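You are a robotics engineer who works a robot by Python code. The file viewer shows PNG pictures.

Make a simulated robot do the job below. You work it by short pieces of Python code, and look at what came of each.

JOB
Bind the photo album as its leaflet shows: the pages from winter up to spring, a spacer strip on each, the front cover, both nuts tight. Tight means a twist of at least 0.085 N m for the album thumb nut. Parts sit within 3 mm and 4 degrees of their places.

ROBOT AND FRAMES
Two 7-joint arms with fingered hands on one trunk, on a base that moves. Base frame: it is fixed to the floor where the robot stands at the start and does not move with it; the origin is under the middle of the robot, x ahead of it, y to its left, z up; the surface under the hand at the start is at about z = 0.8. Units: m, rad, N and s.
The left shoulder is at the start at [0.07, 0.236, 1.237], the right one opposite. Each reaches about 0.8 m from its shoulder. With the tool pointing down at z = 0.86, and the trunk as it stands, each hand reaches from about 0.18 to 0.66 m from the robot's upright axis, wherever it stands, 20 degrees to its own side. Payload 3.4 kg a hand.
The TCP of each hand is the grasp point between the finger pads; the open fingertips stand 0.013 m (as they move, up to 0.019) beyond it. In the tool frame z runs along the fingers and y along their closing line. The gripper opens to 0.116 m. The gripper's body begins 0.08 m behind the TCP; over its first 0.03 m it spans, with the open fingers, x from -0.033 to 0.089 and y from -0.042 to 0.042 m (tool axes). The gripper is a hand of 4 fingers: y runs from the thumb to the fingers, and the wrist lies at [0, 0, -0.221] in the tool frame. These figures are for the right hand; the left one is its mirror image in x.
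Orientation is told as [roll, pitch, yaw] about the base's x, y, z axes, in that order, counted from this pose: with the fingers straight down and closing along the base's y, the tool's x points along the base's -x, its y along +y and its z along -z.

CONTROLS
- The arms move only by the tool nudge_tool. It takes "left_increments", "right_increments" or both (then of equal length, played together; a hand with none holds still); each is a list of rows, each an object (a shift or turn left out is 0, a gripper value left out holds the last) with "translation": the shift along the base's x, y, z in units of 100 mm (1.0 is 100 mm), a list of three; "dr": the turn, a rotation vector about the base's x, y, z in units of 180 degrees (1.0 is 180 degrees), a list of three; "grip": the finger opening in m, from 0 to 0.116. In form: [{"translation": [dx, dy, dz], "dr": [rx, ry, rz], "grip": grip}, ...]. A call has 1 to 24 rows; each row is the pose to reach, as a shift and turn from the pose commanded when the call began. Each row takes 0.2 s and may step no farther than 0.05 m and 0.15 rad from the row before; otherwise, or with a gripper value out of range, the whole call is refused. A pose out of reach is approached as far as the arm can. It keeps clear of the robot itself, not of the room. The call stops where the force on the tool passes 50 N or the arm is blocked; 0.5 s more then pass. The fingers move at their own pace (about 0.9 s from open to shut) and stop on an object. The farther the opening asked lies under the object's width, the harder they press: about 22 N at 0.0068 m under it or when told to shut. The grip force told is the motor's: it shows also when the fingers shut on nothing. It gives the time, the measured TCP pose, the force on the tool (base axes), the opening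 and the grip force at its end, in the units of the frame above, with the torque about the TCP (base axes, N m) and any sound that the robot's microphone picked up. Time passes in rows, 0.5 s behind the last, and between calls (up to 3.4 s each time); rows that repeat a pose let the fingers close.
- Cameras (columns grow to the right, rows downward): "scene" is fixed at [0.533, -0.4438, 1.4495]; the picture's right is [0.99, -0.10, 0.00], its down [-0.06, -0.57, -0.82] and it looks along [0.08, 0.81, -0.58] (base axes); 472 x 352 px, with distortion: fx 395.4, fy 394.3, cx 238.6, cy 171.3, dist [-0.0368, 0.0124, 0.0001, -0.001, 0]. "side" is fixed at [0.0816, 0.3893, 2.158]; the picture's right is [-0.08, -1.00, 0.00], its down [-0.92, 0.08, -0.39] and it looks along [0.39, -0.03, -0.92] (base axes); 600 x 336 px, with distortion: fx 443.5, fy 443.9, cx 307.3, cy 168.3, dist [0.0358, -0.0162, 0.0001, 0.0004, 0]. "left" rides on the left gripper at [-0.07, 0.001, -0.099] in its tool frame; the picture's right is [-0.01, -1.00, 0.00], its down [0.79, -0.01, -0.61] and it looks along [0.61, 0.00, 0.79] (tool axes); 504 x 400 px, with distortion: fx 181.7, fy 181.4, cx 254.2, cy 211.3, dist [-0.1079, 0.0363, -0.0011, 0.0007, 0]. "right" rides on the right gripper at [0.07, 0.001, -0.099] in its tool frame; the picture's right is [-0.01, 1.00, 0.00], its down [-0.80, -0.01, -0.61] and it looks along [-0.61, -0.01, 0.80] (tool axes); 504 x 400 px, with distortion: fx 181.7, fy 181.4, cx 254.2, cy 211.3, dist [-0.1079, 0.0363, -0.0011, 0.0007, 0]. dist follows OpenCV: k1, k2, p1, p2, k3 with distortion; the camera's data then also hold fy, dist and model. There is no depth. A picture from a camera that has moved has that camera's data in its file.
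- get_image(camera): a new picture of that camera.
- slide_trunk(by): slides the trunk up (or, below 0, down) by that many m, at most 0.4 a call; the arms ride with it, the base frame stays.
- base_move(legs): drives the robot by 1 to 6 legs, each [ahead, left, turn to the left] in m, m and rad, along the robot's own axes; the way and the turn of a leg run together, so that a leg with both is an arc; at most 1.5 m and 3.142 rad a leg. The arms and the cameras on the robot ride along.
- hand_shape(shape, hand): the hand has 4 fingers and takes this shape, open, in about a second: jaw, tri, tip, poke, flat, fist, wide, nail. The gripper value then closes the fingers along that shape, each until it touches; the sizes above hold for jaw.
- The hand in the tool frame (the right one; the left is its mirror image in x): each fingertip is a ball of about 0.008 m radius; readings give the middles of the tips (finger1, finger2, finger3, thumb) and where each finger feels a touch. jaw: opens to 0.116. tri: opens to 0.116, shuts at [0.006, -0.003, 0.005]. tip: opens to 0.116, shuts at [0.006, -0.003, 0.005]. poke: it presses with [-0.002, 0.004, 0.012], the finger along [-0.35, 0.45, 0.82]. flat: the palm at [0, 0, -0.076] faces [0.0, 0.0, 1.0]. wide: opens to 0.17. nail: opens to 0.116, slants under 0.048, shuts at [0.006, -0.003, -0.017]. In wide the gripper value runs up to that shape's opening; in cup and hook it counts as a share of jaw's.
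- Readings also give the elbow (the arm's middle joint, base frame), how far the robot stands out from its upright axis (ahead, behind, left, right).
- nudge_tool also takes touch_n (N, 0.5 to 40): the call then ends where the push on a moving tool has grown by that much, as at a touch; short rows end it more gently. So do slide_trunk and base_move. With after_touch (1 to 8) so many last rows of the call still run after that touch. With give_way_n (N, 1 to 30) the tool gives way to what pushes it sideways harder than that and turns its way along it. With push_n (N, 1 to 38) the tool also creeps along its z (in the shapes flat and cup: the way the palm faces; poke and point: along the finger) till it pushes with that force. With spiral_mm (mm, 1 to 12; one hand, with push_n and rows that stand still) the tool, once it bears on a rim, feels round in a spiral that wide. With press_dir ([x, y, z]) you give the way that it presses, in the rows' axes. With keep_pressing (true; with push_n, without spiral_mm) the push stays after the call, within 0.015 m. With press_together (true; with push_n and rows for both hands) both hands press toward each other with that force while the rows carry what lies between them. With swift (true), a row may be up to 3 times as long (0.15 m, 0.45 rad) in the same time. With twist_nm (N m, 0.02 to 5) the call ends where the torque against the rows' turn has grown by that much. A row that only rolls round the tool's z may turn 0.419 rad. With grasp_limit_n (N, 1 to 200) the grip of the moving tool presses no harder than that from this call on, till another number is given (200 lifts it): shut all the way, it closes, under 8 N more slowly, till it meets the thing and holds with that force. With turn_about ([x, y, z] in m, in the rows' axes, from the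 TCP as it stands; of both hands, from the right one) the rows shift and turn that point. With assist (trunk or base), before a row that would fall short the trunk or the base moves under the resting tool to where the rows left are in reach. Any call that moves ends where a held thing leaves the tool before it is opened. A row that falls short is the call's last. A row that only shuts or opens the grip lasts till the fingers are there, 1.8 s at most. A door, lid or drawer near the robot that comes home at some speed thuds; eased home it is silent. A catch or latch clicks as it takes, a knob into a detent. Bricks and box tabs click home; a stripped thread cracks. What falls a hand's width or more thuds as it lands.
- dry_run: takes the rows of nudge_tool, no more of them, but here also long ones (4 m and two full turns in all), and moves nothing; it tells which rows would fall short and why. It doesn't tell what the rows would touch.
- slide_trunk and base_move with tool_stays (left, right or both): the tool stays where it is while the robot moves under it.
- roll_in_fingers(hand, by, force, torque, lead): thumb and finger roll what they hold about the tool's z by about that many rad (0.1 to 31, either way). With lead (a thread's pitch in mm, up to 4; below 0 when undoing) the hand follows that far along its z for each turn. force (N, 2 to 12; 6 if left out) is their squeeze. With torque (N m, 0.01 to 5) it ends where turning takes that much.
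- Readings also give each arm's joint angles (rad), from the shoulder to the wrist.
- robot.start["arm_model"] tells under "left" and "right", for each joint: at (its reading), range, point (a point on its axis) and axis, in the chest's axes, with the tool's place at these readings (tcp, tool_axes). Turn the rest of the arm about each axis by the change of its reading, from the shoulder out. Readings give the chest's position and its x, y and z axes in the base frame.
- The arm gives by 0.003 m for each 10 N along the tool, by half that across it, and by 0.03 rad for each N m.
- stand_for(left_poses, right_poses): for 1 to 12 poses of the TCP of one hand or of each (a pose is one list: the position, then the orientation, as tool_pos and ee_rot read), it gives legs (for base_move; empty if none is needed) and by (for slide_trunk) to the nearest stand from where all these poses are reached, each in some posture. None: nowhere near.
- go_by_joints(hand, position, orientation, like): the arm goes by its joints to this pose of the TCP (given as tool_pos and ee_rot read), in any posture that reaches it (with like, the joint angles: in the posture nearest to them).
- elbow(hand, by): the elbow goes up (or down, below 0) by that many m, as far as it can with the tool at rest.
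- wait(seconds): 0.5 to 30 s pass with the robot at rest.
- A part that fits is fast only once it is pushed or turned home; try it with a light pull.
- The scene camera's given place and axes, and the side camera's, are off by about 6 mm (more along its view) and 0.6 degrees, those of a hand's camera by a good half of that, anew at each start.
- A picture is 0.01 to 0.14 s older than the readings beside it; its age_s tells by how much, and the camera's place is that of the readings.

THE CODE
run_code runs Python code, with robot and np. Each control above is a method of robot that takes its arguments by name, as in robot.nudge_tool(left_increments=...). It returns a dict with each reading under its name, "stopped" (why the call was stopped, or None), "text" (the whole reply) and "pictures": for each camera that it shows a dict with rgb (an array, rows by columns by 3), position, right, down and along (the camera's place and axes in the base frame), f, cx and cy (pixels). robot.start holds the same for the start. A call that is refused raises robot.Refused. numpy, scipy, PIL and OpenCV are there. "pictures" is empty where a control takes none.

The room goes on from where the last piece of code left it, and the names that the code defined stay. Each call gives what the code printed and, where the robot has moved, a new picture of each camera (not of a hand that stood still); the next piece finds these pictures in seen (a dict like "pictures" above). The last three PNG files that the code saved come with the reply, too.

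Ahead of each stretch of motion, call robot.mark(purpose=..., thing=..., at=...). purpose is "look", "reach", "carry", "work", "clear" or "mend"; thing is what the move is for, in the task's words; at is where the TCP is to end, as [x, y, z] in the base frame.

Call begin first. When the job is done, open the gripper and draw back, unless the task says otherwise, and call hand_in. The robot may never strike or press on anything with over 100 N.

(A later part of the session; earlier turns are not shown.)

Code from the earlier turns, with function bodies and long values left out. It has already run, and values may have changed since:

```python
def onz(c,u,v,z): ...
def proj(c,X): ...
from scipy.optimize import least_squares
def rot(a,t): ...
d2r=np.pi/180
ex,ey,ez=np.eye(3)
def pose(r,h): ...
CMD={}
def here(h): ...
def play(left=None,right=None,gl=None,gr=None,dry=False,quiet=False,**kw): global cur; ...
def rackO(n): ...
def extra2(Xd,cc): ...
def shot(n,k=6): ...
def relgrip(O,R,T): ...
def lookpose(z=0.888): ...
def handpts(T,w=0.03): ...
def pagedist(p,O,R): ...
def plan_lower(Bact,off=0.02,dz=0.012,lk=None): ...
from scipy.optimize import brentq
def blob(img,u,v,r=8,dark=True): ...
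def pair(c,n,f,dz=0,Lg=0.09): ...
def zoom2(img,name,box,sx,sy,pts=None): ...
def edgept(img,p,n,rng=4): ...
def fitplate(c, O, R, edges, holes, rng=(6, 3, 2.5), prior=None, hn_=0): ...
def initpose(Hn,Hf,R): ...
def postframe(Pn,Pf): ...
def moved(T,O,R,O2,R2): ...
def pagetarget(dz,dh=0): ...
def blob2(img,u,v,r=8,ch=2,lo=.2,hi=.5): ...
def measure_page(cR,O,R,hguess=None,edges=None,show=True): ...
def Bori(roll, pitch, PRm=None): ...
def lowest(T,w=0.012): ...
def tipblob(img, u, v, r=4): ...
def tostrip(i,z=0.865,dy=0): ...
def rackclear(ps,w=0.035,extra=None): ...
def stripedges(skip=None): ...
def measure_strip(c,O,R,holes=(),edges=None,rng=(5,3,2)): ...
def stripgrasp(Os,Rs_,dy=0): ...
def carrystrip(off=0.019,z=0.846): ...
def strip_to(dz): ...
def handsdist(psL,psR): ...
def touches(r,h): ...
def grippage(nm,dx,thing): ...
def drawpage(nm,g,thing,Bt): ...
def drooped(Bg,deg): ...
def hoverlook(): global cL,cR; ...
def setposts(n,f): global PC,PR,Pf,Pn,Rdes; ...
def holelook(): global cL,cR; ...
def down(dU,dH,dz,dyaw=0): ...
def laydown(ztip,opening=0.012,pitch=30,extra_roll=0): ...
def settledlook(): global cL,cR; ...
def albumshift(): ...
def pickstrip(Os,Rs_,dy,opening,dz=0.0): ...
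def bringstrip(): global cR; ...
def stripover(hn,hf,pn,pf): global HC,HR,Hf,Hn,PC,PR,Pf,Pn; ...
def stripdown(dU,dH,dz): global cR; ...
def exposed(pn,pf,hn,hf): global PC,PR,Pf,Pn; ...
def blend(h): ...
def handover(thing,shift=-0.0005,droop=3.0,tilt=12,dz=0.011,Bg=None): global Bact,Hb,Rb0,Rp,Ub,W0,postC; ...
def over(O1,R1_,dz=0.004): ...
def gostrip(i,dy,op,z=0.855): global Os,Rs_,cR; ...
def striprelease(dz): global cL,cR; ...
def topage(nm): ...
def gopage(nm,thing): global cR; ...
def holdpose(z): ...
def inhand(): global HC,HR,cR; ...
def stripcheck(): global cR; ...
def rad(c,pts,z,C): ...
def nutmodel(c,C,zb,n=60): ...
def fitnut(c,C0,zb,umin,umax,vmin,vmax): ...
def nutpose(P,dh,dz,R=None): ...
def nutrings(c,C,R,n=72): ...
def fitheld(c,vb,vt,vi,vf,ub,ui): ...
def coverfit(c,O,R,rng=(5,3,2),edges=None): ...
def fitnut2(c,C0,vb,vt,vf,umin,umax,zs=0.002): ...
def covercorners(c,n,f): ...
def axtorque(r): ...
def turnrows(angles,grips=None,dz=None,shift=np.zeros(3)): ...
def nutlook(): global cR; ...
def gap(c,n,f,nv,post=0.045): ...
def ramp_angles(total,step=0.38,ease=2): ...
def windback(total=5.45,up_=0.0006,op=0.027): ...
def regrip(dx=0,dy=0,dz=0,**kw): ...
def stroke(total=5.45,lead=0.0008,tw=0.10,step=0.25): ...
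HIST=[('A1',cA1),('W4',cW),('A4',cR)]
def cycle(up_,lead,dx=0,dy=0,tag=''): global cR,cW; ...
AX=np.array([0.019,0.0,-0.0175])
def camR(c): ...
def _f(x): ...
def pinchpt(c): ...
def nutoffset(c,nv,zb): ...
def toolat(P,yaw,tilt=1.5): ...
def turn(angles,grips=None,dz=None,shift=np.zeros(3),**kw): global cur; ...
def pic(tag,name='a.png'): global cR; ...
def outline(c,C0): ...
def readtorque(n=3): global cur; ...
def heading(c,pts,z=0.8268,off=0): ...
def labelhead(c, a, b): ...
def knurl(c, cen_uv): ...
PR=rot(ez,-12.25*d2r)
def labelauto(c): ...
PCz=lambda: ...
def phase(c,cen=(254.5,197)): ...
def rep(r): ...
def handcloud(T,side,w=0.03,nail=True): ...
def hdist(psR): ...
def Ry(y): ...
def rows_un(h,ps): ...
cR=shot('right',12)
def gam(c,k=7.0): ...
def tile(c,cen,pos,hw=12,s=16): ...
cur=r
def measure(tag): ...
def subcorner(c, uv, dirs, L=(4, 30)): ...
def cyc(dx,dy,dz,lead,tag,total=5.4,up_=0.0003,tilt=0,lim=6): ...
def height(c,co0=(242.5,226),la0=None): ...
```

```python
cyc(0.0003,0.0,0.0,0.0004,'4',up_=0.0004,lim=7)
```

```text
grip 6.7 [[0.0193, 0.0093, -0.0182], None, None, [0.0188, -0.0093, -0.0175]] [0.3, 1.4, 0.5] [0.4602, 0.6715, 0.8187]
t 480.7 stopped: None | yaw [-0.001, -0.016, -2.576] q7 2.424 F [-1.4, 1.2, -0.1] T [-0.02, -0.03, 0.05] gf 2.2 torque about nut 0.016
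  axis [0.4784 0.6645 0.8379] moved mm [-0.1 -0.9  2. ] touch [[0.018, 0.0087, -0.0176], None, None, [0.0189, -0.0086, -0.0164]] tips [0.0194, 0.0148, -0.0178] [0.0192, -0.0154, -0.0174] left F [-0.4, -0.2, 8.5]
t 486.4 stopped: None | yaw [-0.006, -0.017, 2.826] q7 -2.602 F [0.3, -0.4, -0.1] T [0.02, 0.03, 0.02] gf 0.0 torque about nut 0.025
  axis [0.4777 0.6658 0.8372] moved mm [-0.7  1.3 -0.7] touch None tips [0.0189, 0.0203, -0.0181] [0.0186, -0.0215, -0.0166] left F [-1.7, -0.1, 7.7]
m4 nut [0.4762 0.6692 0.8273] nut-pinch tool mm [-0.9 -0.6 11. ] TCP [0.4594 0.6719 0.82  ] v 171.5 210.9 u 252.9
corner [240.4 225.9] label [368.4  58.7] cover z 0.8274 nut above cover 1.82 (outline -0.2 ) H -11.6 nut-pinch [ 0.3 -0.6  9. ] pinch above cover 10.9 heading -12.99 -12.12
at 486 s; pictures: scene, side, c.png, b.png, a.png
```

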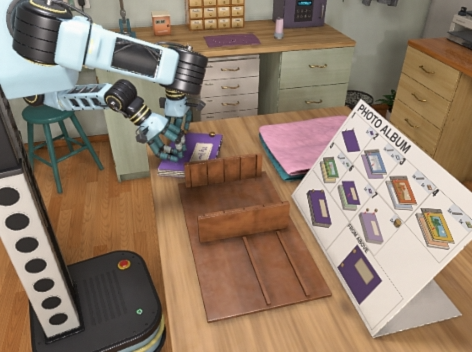

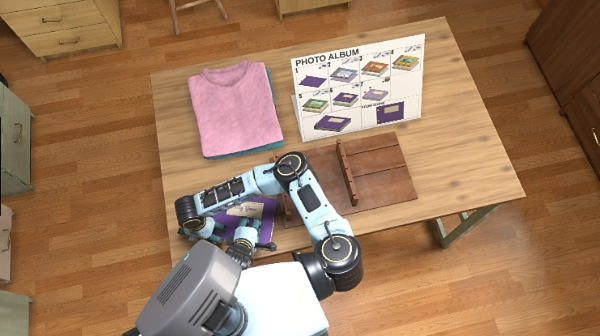

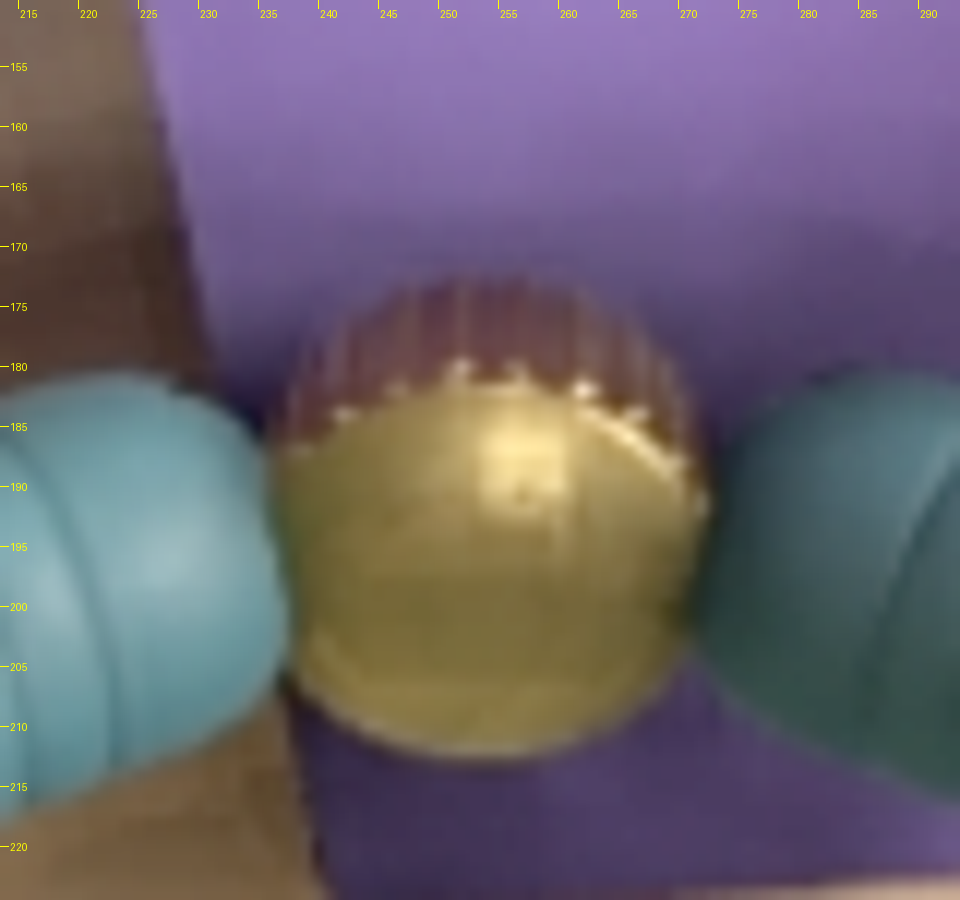

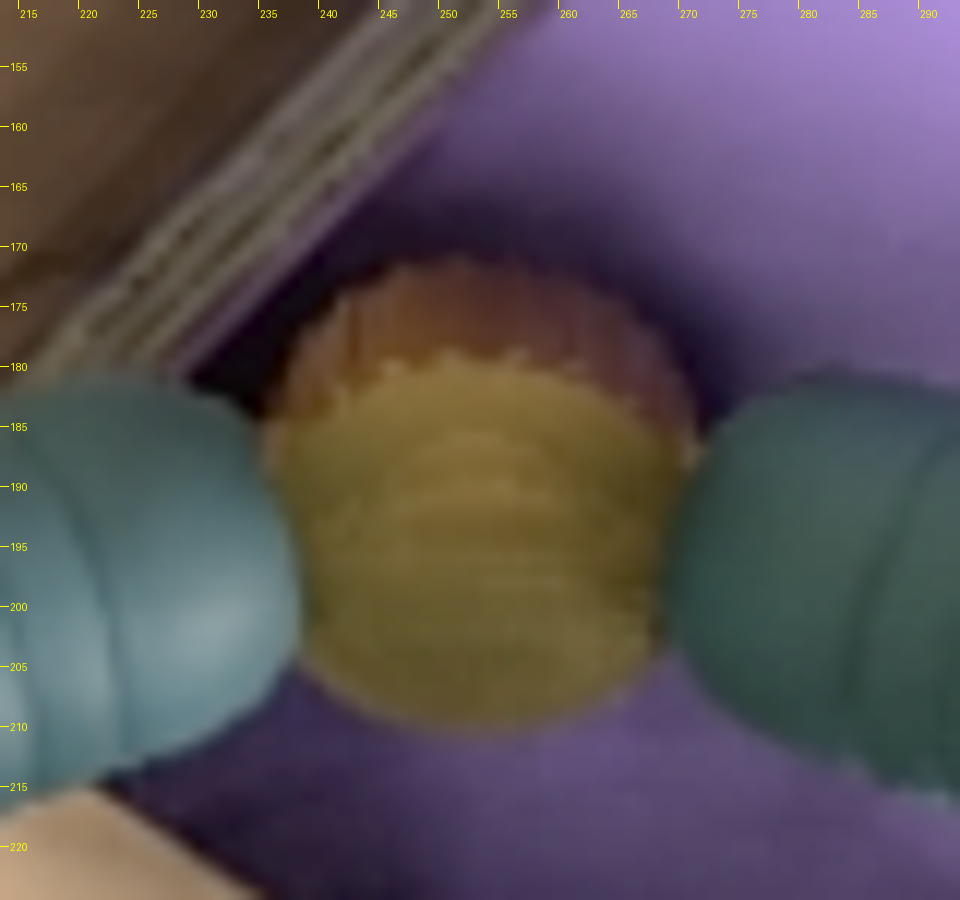

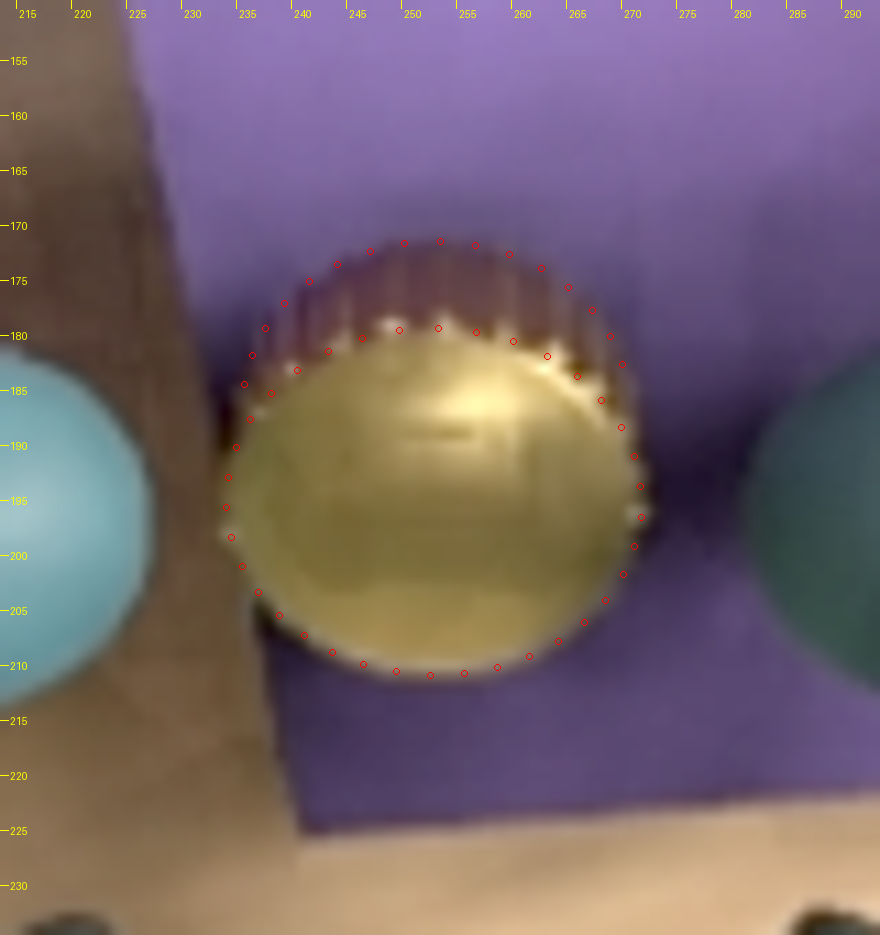

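```python
cyc(-0.0001,-0.0005,-0.0009,0.0005,'5',up_=0.0004,lim=7)
```

```text
grip 6.6 [[0.0187, 0.0092, -0.0185], None, None, [0.0184, -0.0089, -0.0175]] [-1.3, 0.8, 0.8] [0.4609, 0.6703, 0.8205]
t 493.6 stopped: None | yaw [-0.001, -0.018, -2.575] q7 2.431 F [0.2, -0.8, 0.9] T [0.0, -0.03, 0.06] gf 6.5 torque about nut 0.075
  axis [0.4772 0.6642 0.8358] moved mm [-2.  -0.1 -1.9] touch [[0.019, 0.0084, -0.0179], None, None, [0.0188, -0.0091, -0.0179]] tips [0.0188, 0.0149, -0.018] [0.0193, -0.0149, -0.018] left F [-0.9, 0.5, 7.1]
t 499.4 stopped: None | yaw [-0.001, -0.017, 2.825] q7 -2.606 F [-0.5, -0.2, 0.4] T [0.0, 0.01, 0.01] gf 0.0 torque about nut 0.017
  axis [0.478  0.6662 0.8363] moved mm [0.8 2.  0.5] touch None tips [0.0189, 0.0227, -0.0183] [0.0191, -0.0221, -0.0168] left F [-1.3, -0.1, 9.0]
m5 nut [0.4769 0.6691 0.8266] nut-pinch tool mm [0.2 0.  9.8] TCP [0.4597 0.6722 0.8191] v 170.5 210.6 u 254.3
corner [241.5 226.4] label [374.   53.9] cover z 0.8272 nut above cover 1.34 (outline -0.7 ) H -11.4 nut-pinch [1.4 0.  7.8] pinch above cover 9.2 heading -11.48 -12.23
at 499 s; pictures: scene, side, c.png, b.png, a.png
```

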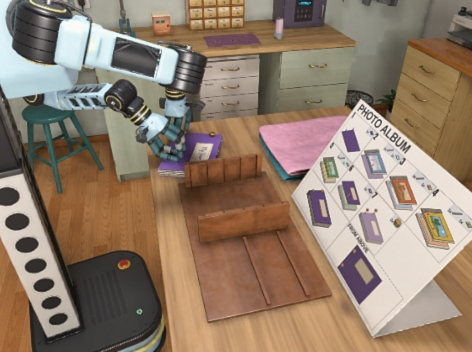

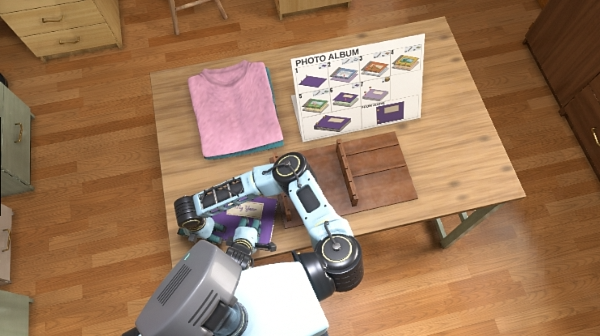

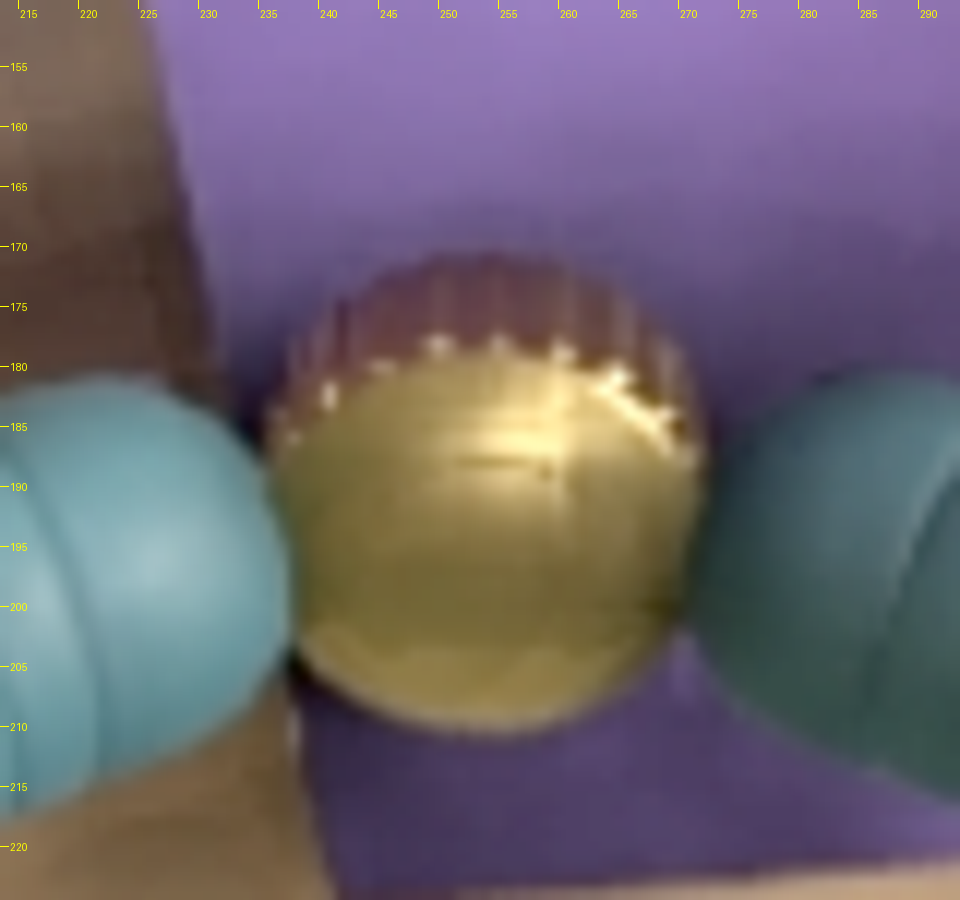

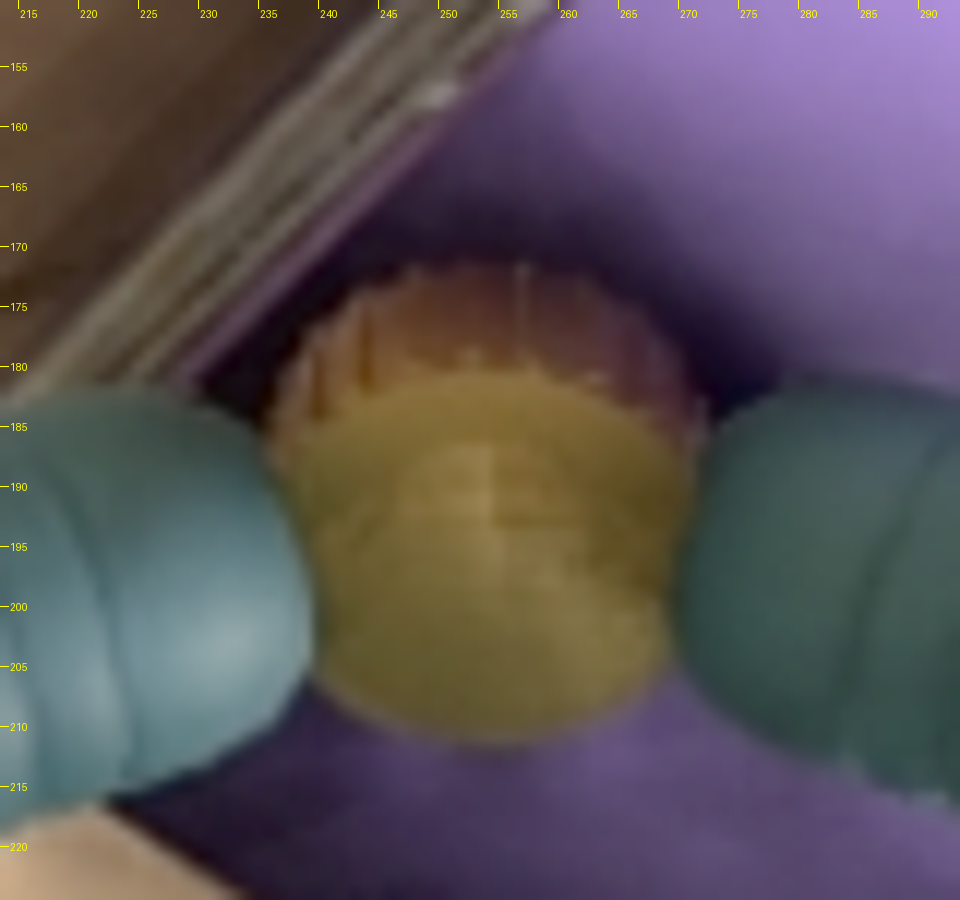

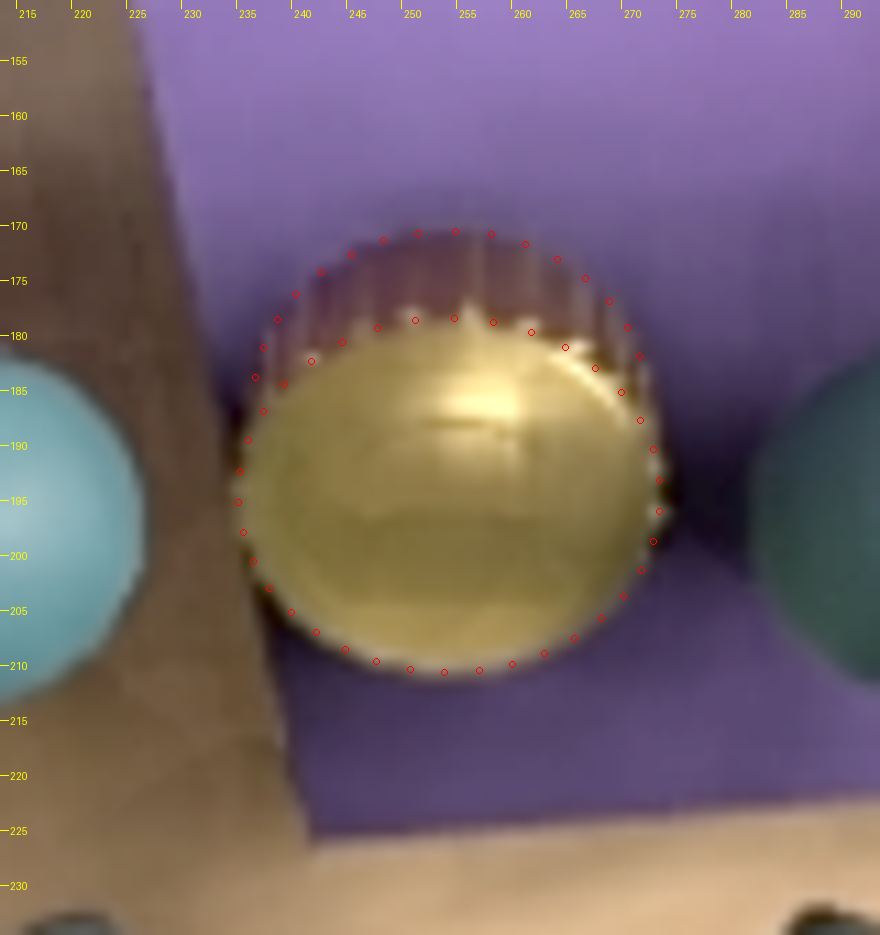

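```python
if regrip(0.0007,0,0.0,grasp_limit_n=11):
    pic('g6','b.png');phase(cR) if False else None
    print('ridge',knurl(cR,(254.5,196)))
    r=turn([0.08,0.2,0.34,0.48,0.6,0.68,0.68],twist_nm=0.10)
    print(readtorque(2));pic('s6');print('ridge',knurl(cR,(254.5,196)))
```

```text
grip 7.6 [[0.02, 0.0091, -0.0178], None, None, [0.0197, -0.0092, -0.018]] [-0.8, -0.4, 0.2] [[0.0191, 0.015, -0.0177], [-0.0189, 0.0063, -0.0178], [-0.0191, -0.0063, -0.0182], [0.0193, -0.0157, -0.0178]]
ridge (np.float64(4.728187100049541), np.float64(9.984670477631555))
t 503.2 stopped: None | yaw [0.004, -0.015, 2.147] q7 -1.972 F [0.8, 1.6, 0.0] T [0.0, 0.03, 0.05] gf 10.7 torque about nut 0.02
  axis [0.4767 0.6659 0.8369] moved mm [-1.5 -0.5  0.8] touch [[0.0187, 0.0088, -0.018], None, None, [0.0185, -0.0095, -0.0178]] tips [0.0191, 0.015, -0.0177] [0.0193, -0.0157, -0.0178] left F [-0.9, -1.3, 7.3]
  T [-0.04  0.05  0.09] Fmean [0.2  1.87 0.3 ] about nut 0.067 gf 11.2
  T [-0.05 -0.01  0.12] Fmean [0.05 2.49 0.3 ] about nut 0.093 gf 10.9
0.08000355972963055
ridge (np.float64(5.604315229105339), np.float64(13.066177986077664))
at 504 s; pictures: scene, right, side, b.png, a.png
```

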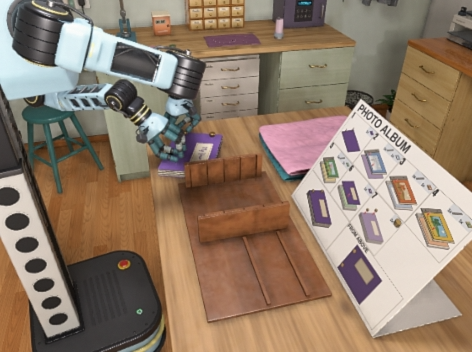

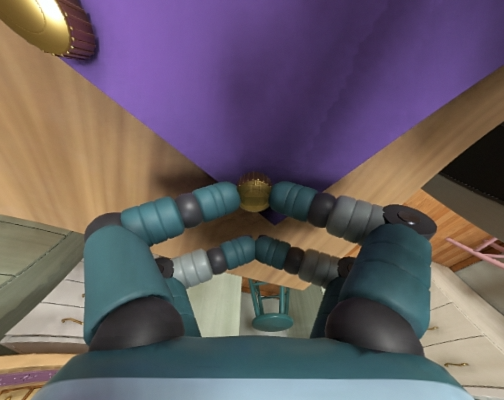

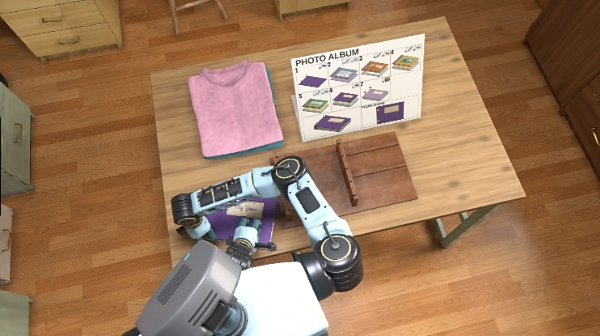

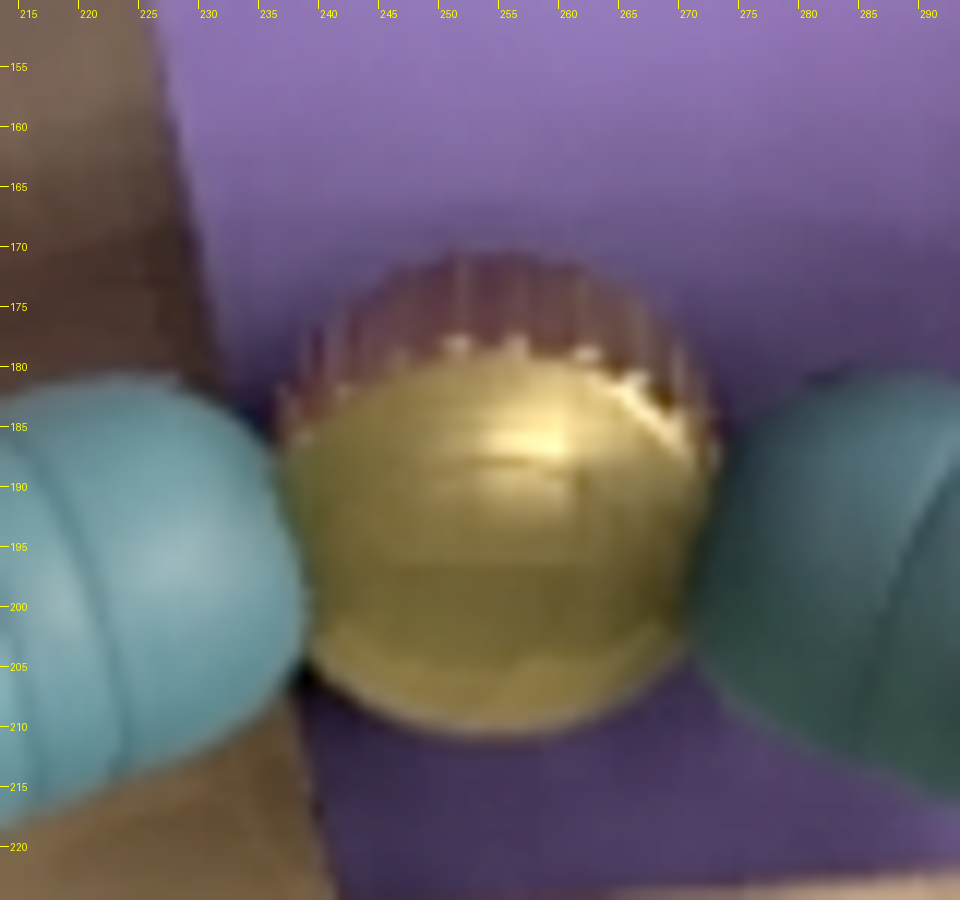

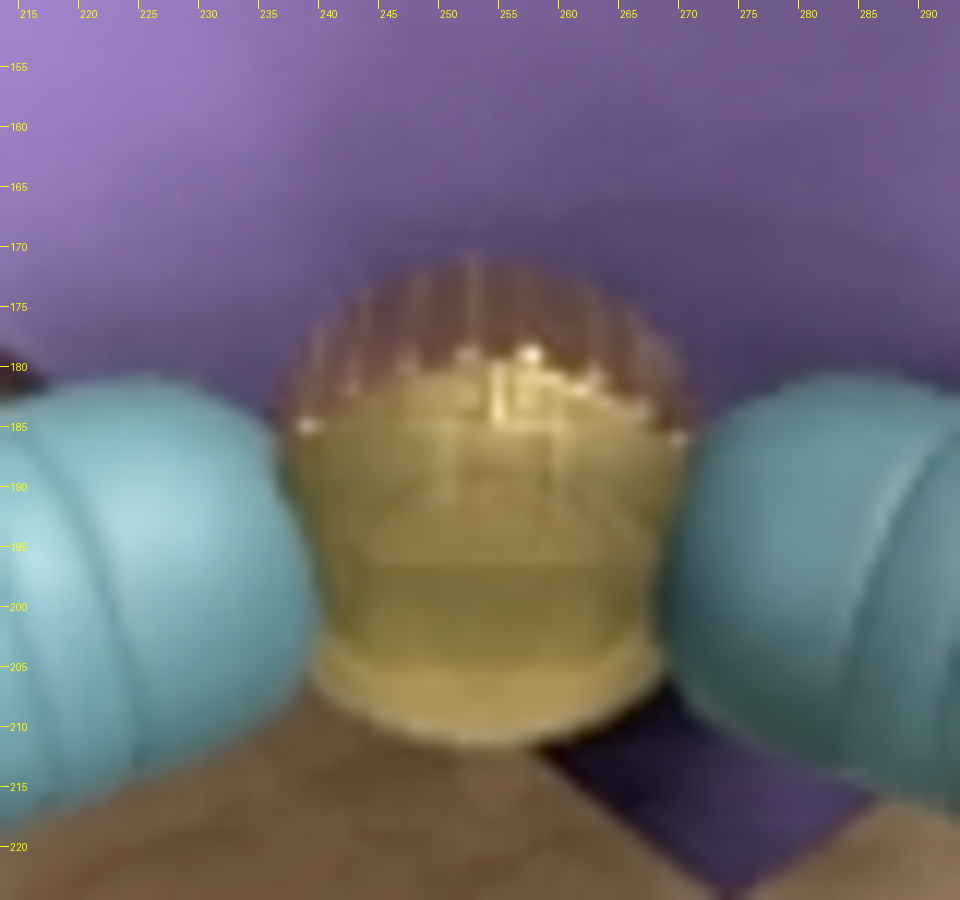

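```python
CMD.pop('right',None);a=here('right');print(a[0]);b=(a[0]+0.007*ez,a[1])
robot.mark(purpose='work',thing='second thumb nut',at=(a[0]+0.003*ez).tolist())
r=play(right=[a,b,b,b],gr=[0.021,0.021,0.021,0.008],grasp_limit_n=200,quiet=True);rep(r)
pic('v0')
Pp=pinchpt(cR);print(Pp)
for zb in (0.8268,):
    b_,t_,i_=nutrings(cR,np.r_[Pp[:2],zb],np.eye(3),36);print('centred would be',b_[:,1].min().round(1),t_[:,1].min().round(1),t_[:,1].max().round(1),((t_[:,0].min()+t_[:,0].max())/2).round(1))
```

```text
[0.4662 0.6819 0.8197]
t 506.9 None pos [0.4677, 0.6818, 0.8259] [0.002, -0.013, 2.143] gf 5.1 0.0092 F [1.2, 0.9, 1.7] [0.13, 0.08, 0.53] T [-0.02, -0.03, 0.0] 
  touch [[0.0188, 0.0085, -0.0108], None, None, [0.0175, -0.0081, -0.0113]] tips [[0.0191, 0.0118, -0.0184], [-0.0185, 0.0106, -0.0189], [-0.0188, -0.0104, -0.0204], [0.0188, -0.0121, -0.0176]]
[0.47865484 0.66785678 0.84371895]
centred would be 164.8 171.8 202.9 254.3
at 507 s; pictures: scene, right, side, a.png
```

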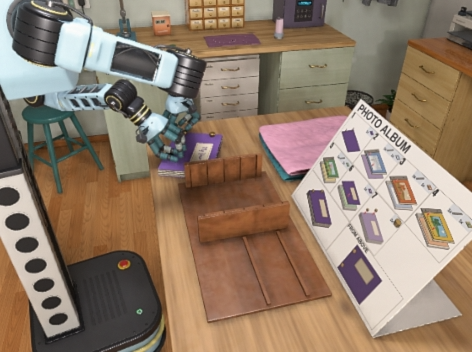

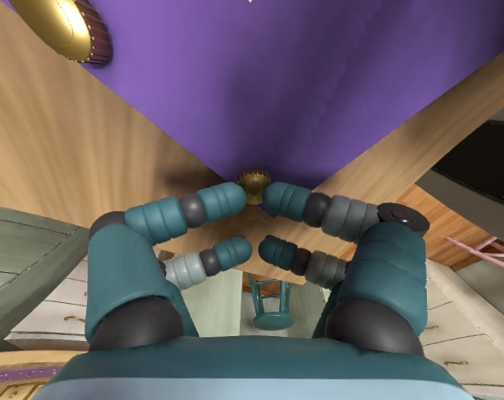

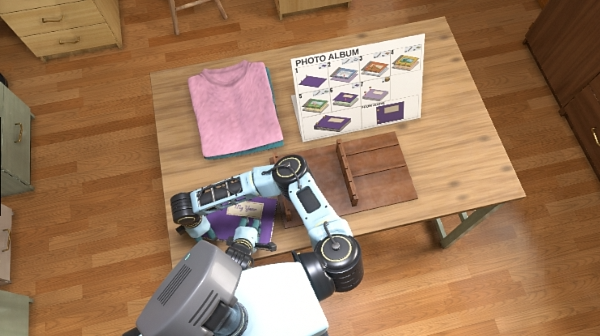

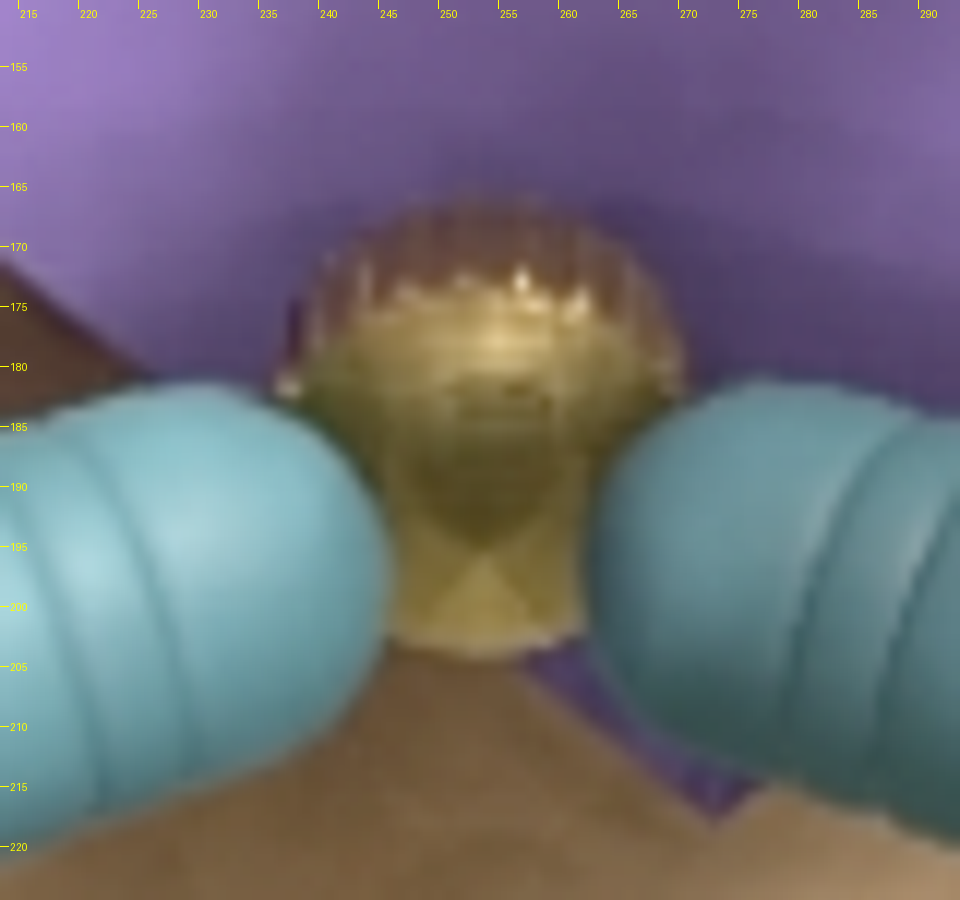

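```python
pT,RT=pose(cur,'right');sh=-0.0004*RT[:,0]-0.0003*RT[:,1]
r=turn([0]*4,shift=sh,push_n=15,press_dir=[0,0,-1],keep_pressing=True);rep(r)
if touches(r,'right')>=2 and r['right_tool_pos'][2]>0.8215:
    r=turn([0]*5,push_n=36,press_dir=[0,0,-1],keep_pressing=True);rep(r);print(readtorque(2))
pic('v1');print('ridge',knurl(cR,(253.7,190)))
```

```text
t 508.2 stopped: None | yaw [-0.006, -0.01, 2.145] q7 -1.96 F [1.6, -1.8, 13.4] T [-0.19, -0.13, -0.02] gf 4.6 torque about nut -0.027
  axis [0.4782 0.665  0.8422] moved mm [ 0.1 -0.6 -0.9] touch [[0.0198, 0.0076, -0.0123], None, None, [0.0181, -0.0083, -0.0124]] tips [0.0189, 0.0113, -0.0189] [0.0194, -0.0124, -0.019] left F [-0.4, 1.2, 7.7]
t 508.2 None pos [0.4679, 0.6812, 0.8249] [-0.006, -0.01, 2.145] gf 4.6 0.0097 F [1.6, -1.8, 13.4] [0.86, -1.26, 11.62] T [-0.19, -0.13, -0.02] 
  touch [[0.0198, 0.0076, -0.0123], None, None, [0.0181, -0.0083, -0.0124]] tips [[0.0189, 0.0113, -0.0189], [-0.0188, 0.0101, -0.0195], [-0.0196, -0.0108, -0.0184], [0.0194, -0.0124, -0.019]]
t 509.5 stopped: None | yaw [-0.01, -0.001, 2.143] q7 -1.96 F [2.9, -3.7, 33.9] T [-0.47, -0.3, -0.02] gf 5.0 torque about nut -0.029
  axis [0.4787 0.6661 0.8399] moved mm [ 0.4  1.1 -2.3] touch [[0.02, 0.0095, -0.0143], None, None, [0.0179, -0.0085, -0.014]] tips [0.0192, 0.0126, -0.0214] [0.0192, -0.0118, -0.0209] left F [-0.4, 2.4, 7.8]
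t 509.5 None pos [0.4685, 0.6822, 0.8224] [-0.01, -0.001, 2.143] gf 5.0 0.0114 F [2.9, -3.7, 33.9] [1.59, -3.37, 27.24] T [-0.47, -0.3, -0.02] 
  touch [[0.02, 0.0095, -0.0143], None, None, [0.0179, -0.0085, -0.014]] tips [[0.0192, 0.0126, -0.0214], [-0.0185, 0.0091, -0.02], [-0.0189, -0.0089, -0.0199], [0.0192, -0.0118, -0.0209]]
  T [-0.45 -0.3   0.02] Fmean [ 3.63 -3.89 34.25] about nut 0.001 gf 4.7
  T [-0.45 -0.33  0.03] Fmean [ 3.5  -4.07 34.04] about nut 0.015 gf 5.2
0.007878948310981152
ridge (np.float64(4.868755619636833), np.float64(14.721929865700226))
at 511 s; pictures: scene, right, side, a.png
```

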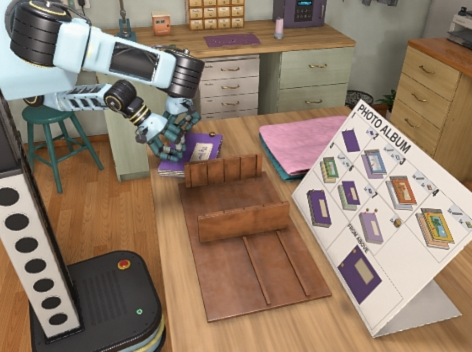

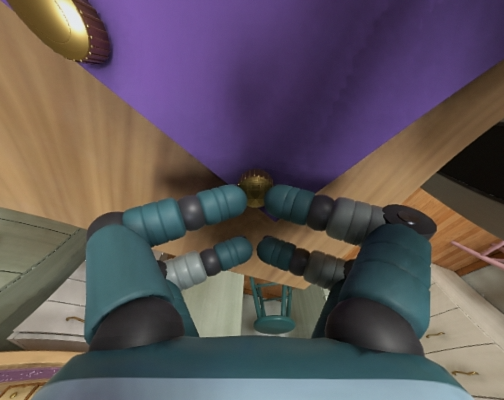

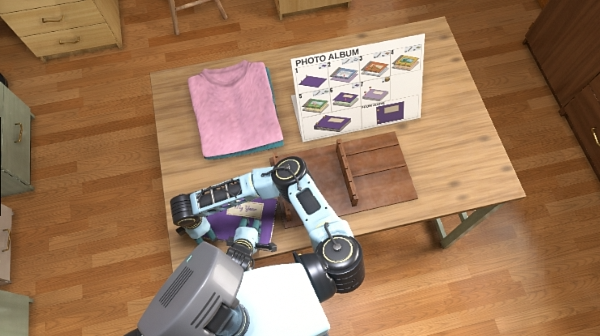

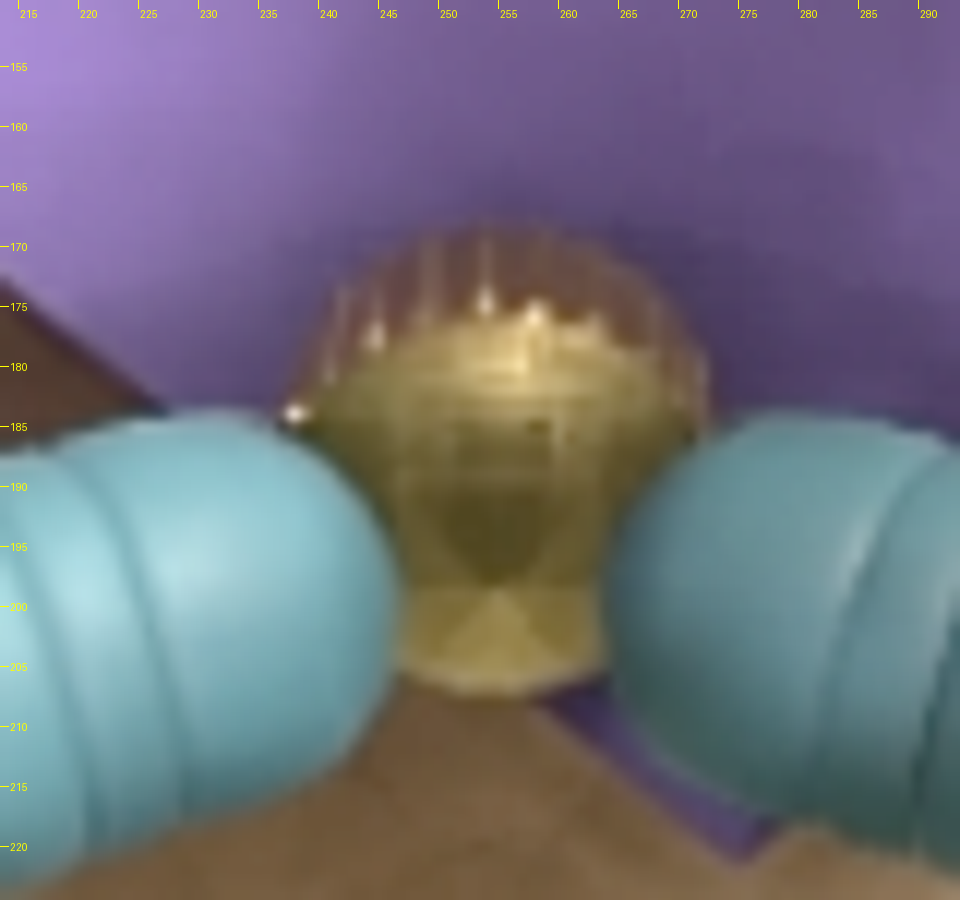

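```python
F=np.array(cur['right_mean force']);sh=np.r_[F[:2],0]/6700
r=turn([0,0.04,0.08,0.12,0.16,0.20,0.20,0.20],shift=sh,push_n=37,press_dir=[0,0,-1],keep_pressing=True);print(readtorque(2))
pic('v2');print('ridge',knurl(cR,(254.2,190)))
```

```text
t 512.5 stopped: None | yaw [-0.011, 0.002, 1.952] q7 -1.789 F [3.0, -0.8, 35.7] T [-0.61, -0.24, 0.17] gf 4.6 torque about nut 0.122
  axis [0.4786 0.6655 0.84  ] moved mm [-0.  -0.6  0.3] touch [[0.0202, 0.0099, -0.0143], None, None, [0.0189, -0.009, -0.014]] tips [0.0192, 0.0126, -0.0214] [0.0192, -0.0118, -0.0209] left F [-0.4, -0.1, 7.1]
  T [-0.57 -0.31  0.16] Fmean [ 2.19 -0.64 35.42] about nut 0.126 gf 5.2
  T [-0.55 -0.27  0.17] Fmean [ 2.5  -1.28 35.49] about nut 0.135 gf 4.7
0.1301535206220758
ridge (np.float64(-3.837188753441794), np.float64(13.041530398668645))
at 513 s; pictures: scene, right, side, a.png
```

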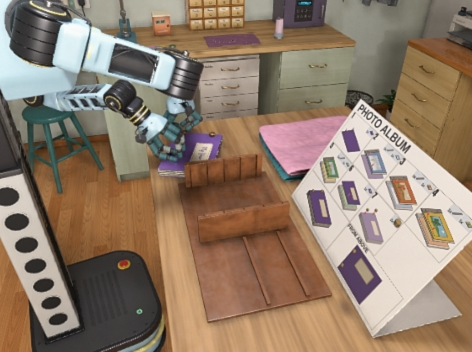

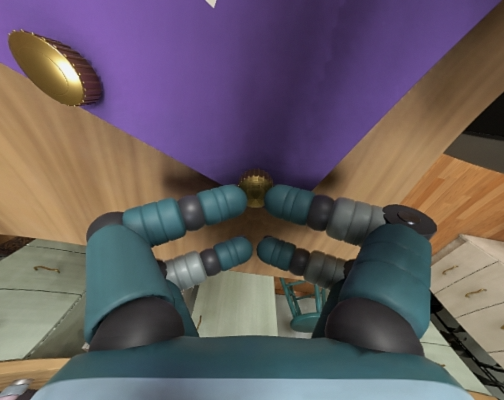

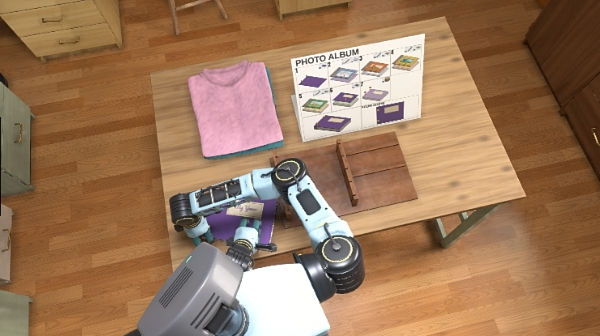

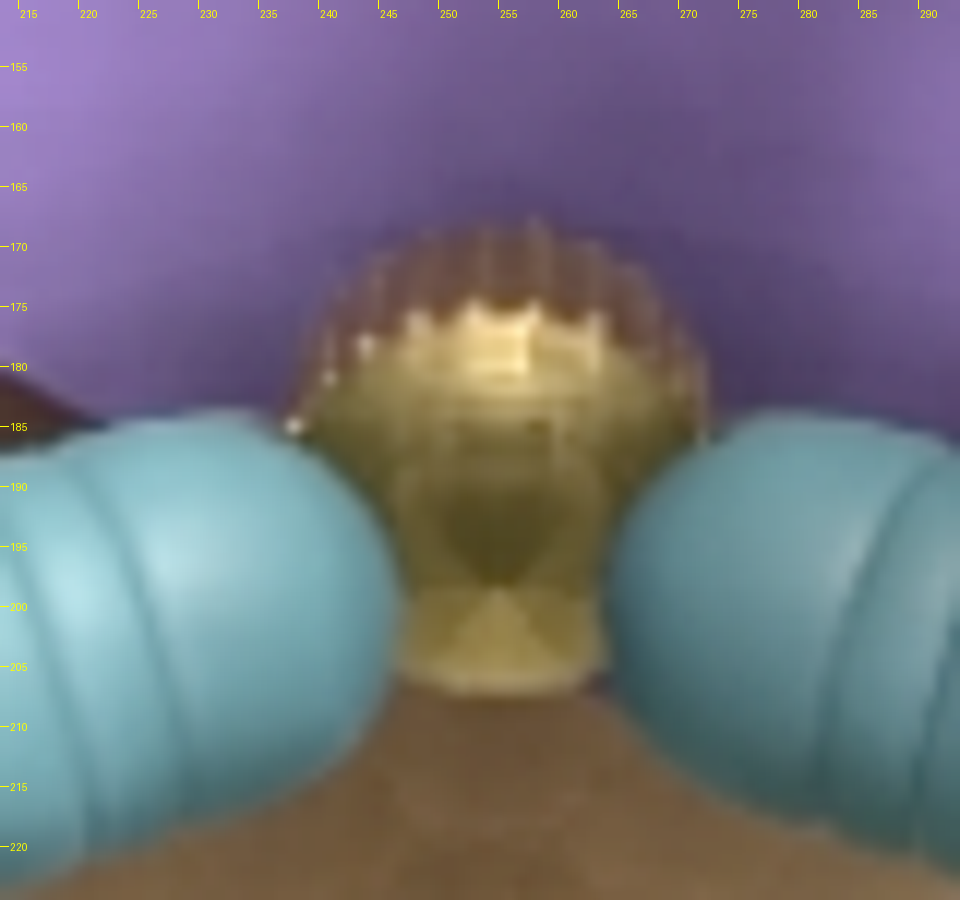

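```python
r=turn([0.02,0.04,0.05,0.05,0.05],push_n=37,press_dir=[0,0,-1],keep_pressing=True);print(readtorque(2))
pic('v3');print('ridge',knurl(cR,(254.2,190)));print(cur['text'])
```

```text
t 514.6 stopped: None | yaw [-0.011, -0.001, 1.906] q7 -1.751 F [3.7, -0.2, 37.5] T [-0.61, -0.23, 0.2] gf 5.1 torque about nut 0.135
  axis [0.4794 0.6662 0.8397] moved mm [ 0.8  0.7 -0.4] touch [[0.0193, 0.0091, -0.0149], None, None, [0.019, -0.0082, -0.0154]] tips [0.0192, 0.0126, -0.0214] [0.0192, -0.0118, -0.0209] left F [-1.2, 0.3, 7.7]
  T [-0.64 -0.26  0.18] Fmean [ 2.98 -0.78 37.39] about nut 0.131 gf 5.3
  T [-0.62 -0.23  0.19] Fmean [ 3.39 -0.83 36.84] about nut 0.134 gf 4.3
0.13246960600476648
ridge (np.float64(-5.455149046116042), np.float64(12.551081850191617))
time: 515.6
left_tool_pos: [0.4625, 0.5239, 0.8447]
left_ee_rot: [0.706, 0.004, -1.774]
left_ft_force: [-2.1, 1.0, 8.7]
left_mean force: [-1.43, 0.21, 8.44]
left_still pressing with: 8
left_wrist_torque: [0.09, 0.05, 0.09]
left_width: 0.0058
left_gripper_force: 0.1
left_shape: jaw
left_fingertips: [[-0.019, 0.0098, 0.0055], [0.019, 0.011, 0.0048], [0.019, -0.0112, 0.0044], [-0.0188, -0.0105, 0.0037]]
left_touch: [-, -, [0.0186, -0.0141, 0.0118], [-0.0191, -0.0159, 0.0112]]
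left_joint angles: [-0.227, -0.023, -0.927, 1.913, 2.717, 1.121, -2.798]
left_elbow: [0.0615, 0.7076, 0.9753]
right_tool_pos: [0.4733, 0.6842, 0.8222]
right_ee_rot: [-0.01, -0.001, 1.904]
right_ft_force: [3.1, -1.2, 37.0]
right_mean force: [3.39, -0.83, 36.84]
right_still pressing with: 37
right_wrist_torque: [-0.62, -0.23, 0.19]
right_width: 0.0114
right_gripper_force: 4.3
right_shape: nail
right_fingertips: [[0.0192, 0.0126, -0.0214], [-0.0185, 0.0091, -0.02], [-0.0189, -0.0089, -0.0199], [0.0192, -0.0118, -0.0209]]
right_touch: [[0.0201, 0.0086, -0.0143], -, -, [0.0189, -0.0079, -0.0156]]
right_joint angles: [1.134, 0.112, -1.703, 1.407, 1.154, -1.333, -1.749]
right_elbow: [0.4929, 0.3918, 1.1231]
trunk travel left (down, up): [-0.752, 0.188]
robot x, y, heading: [0.1071, 0.5078, 0.348]
stands out: [0.469, 0.263, 0.3, 0.301]
chest position: [0.1091, 0.5048, 1.2446]
chest axes: [[0.9393, 0.343, 0.0023], [-0.343, 0.9393, 0.0003], [-0.002, -0.0011, 1.0]]
at 516 s; pictures: scene, side, a.png
```

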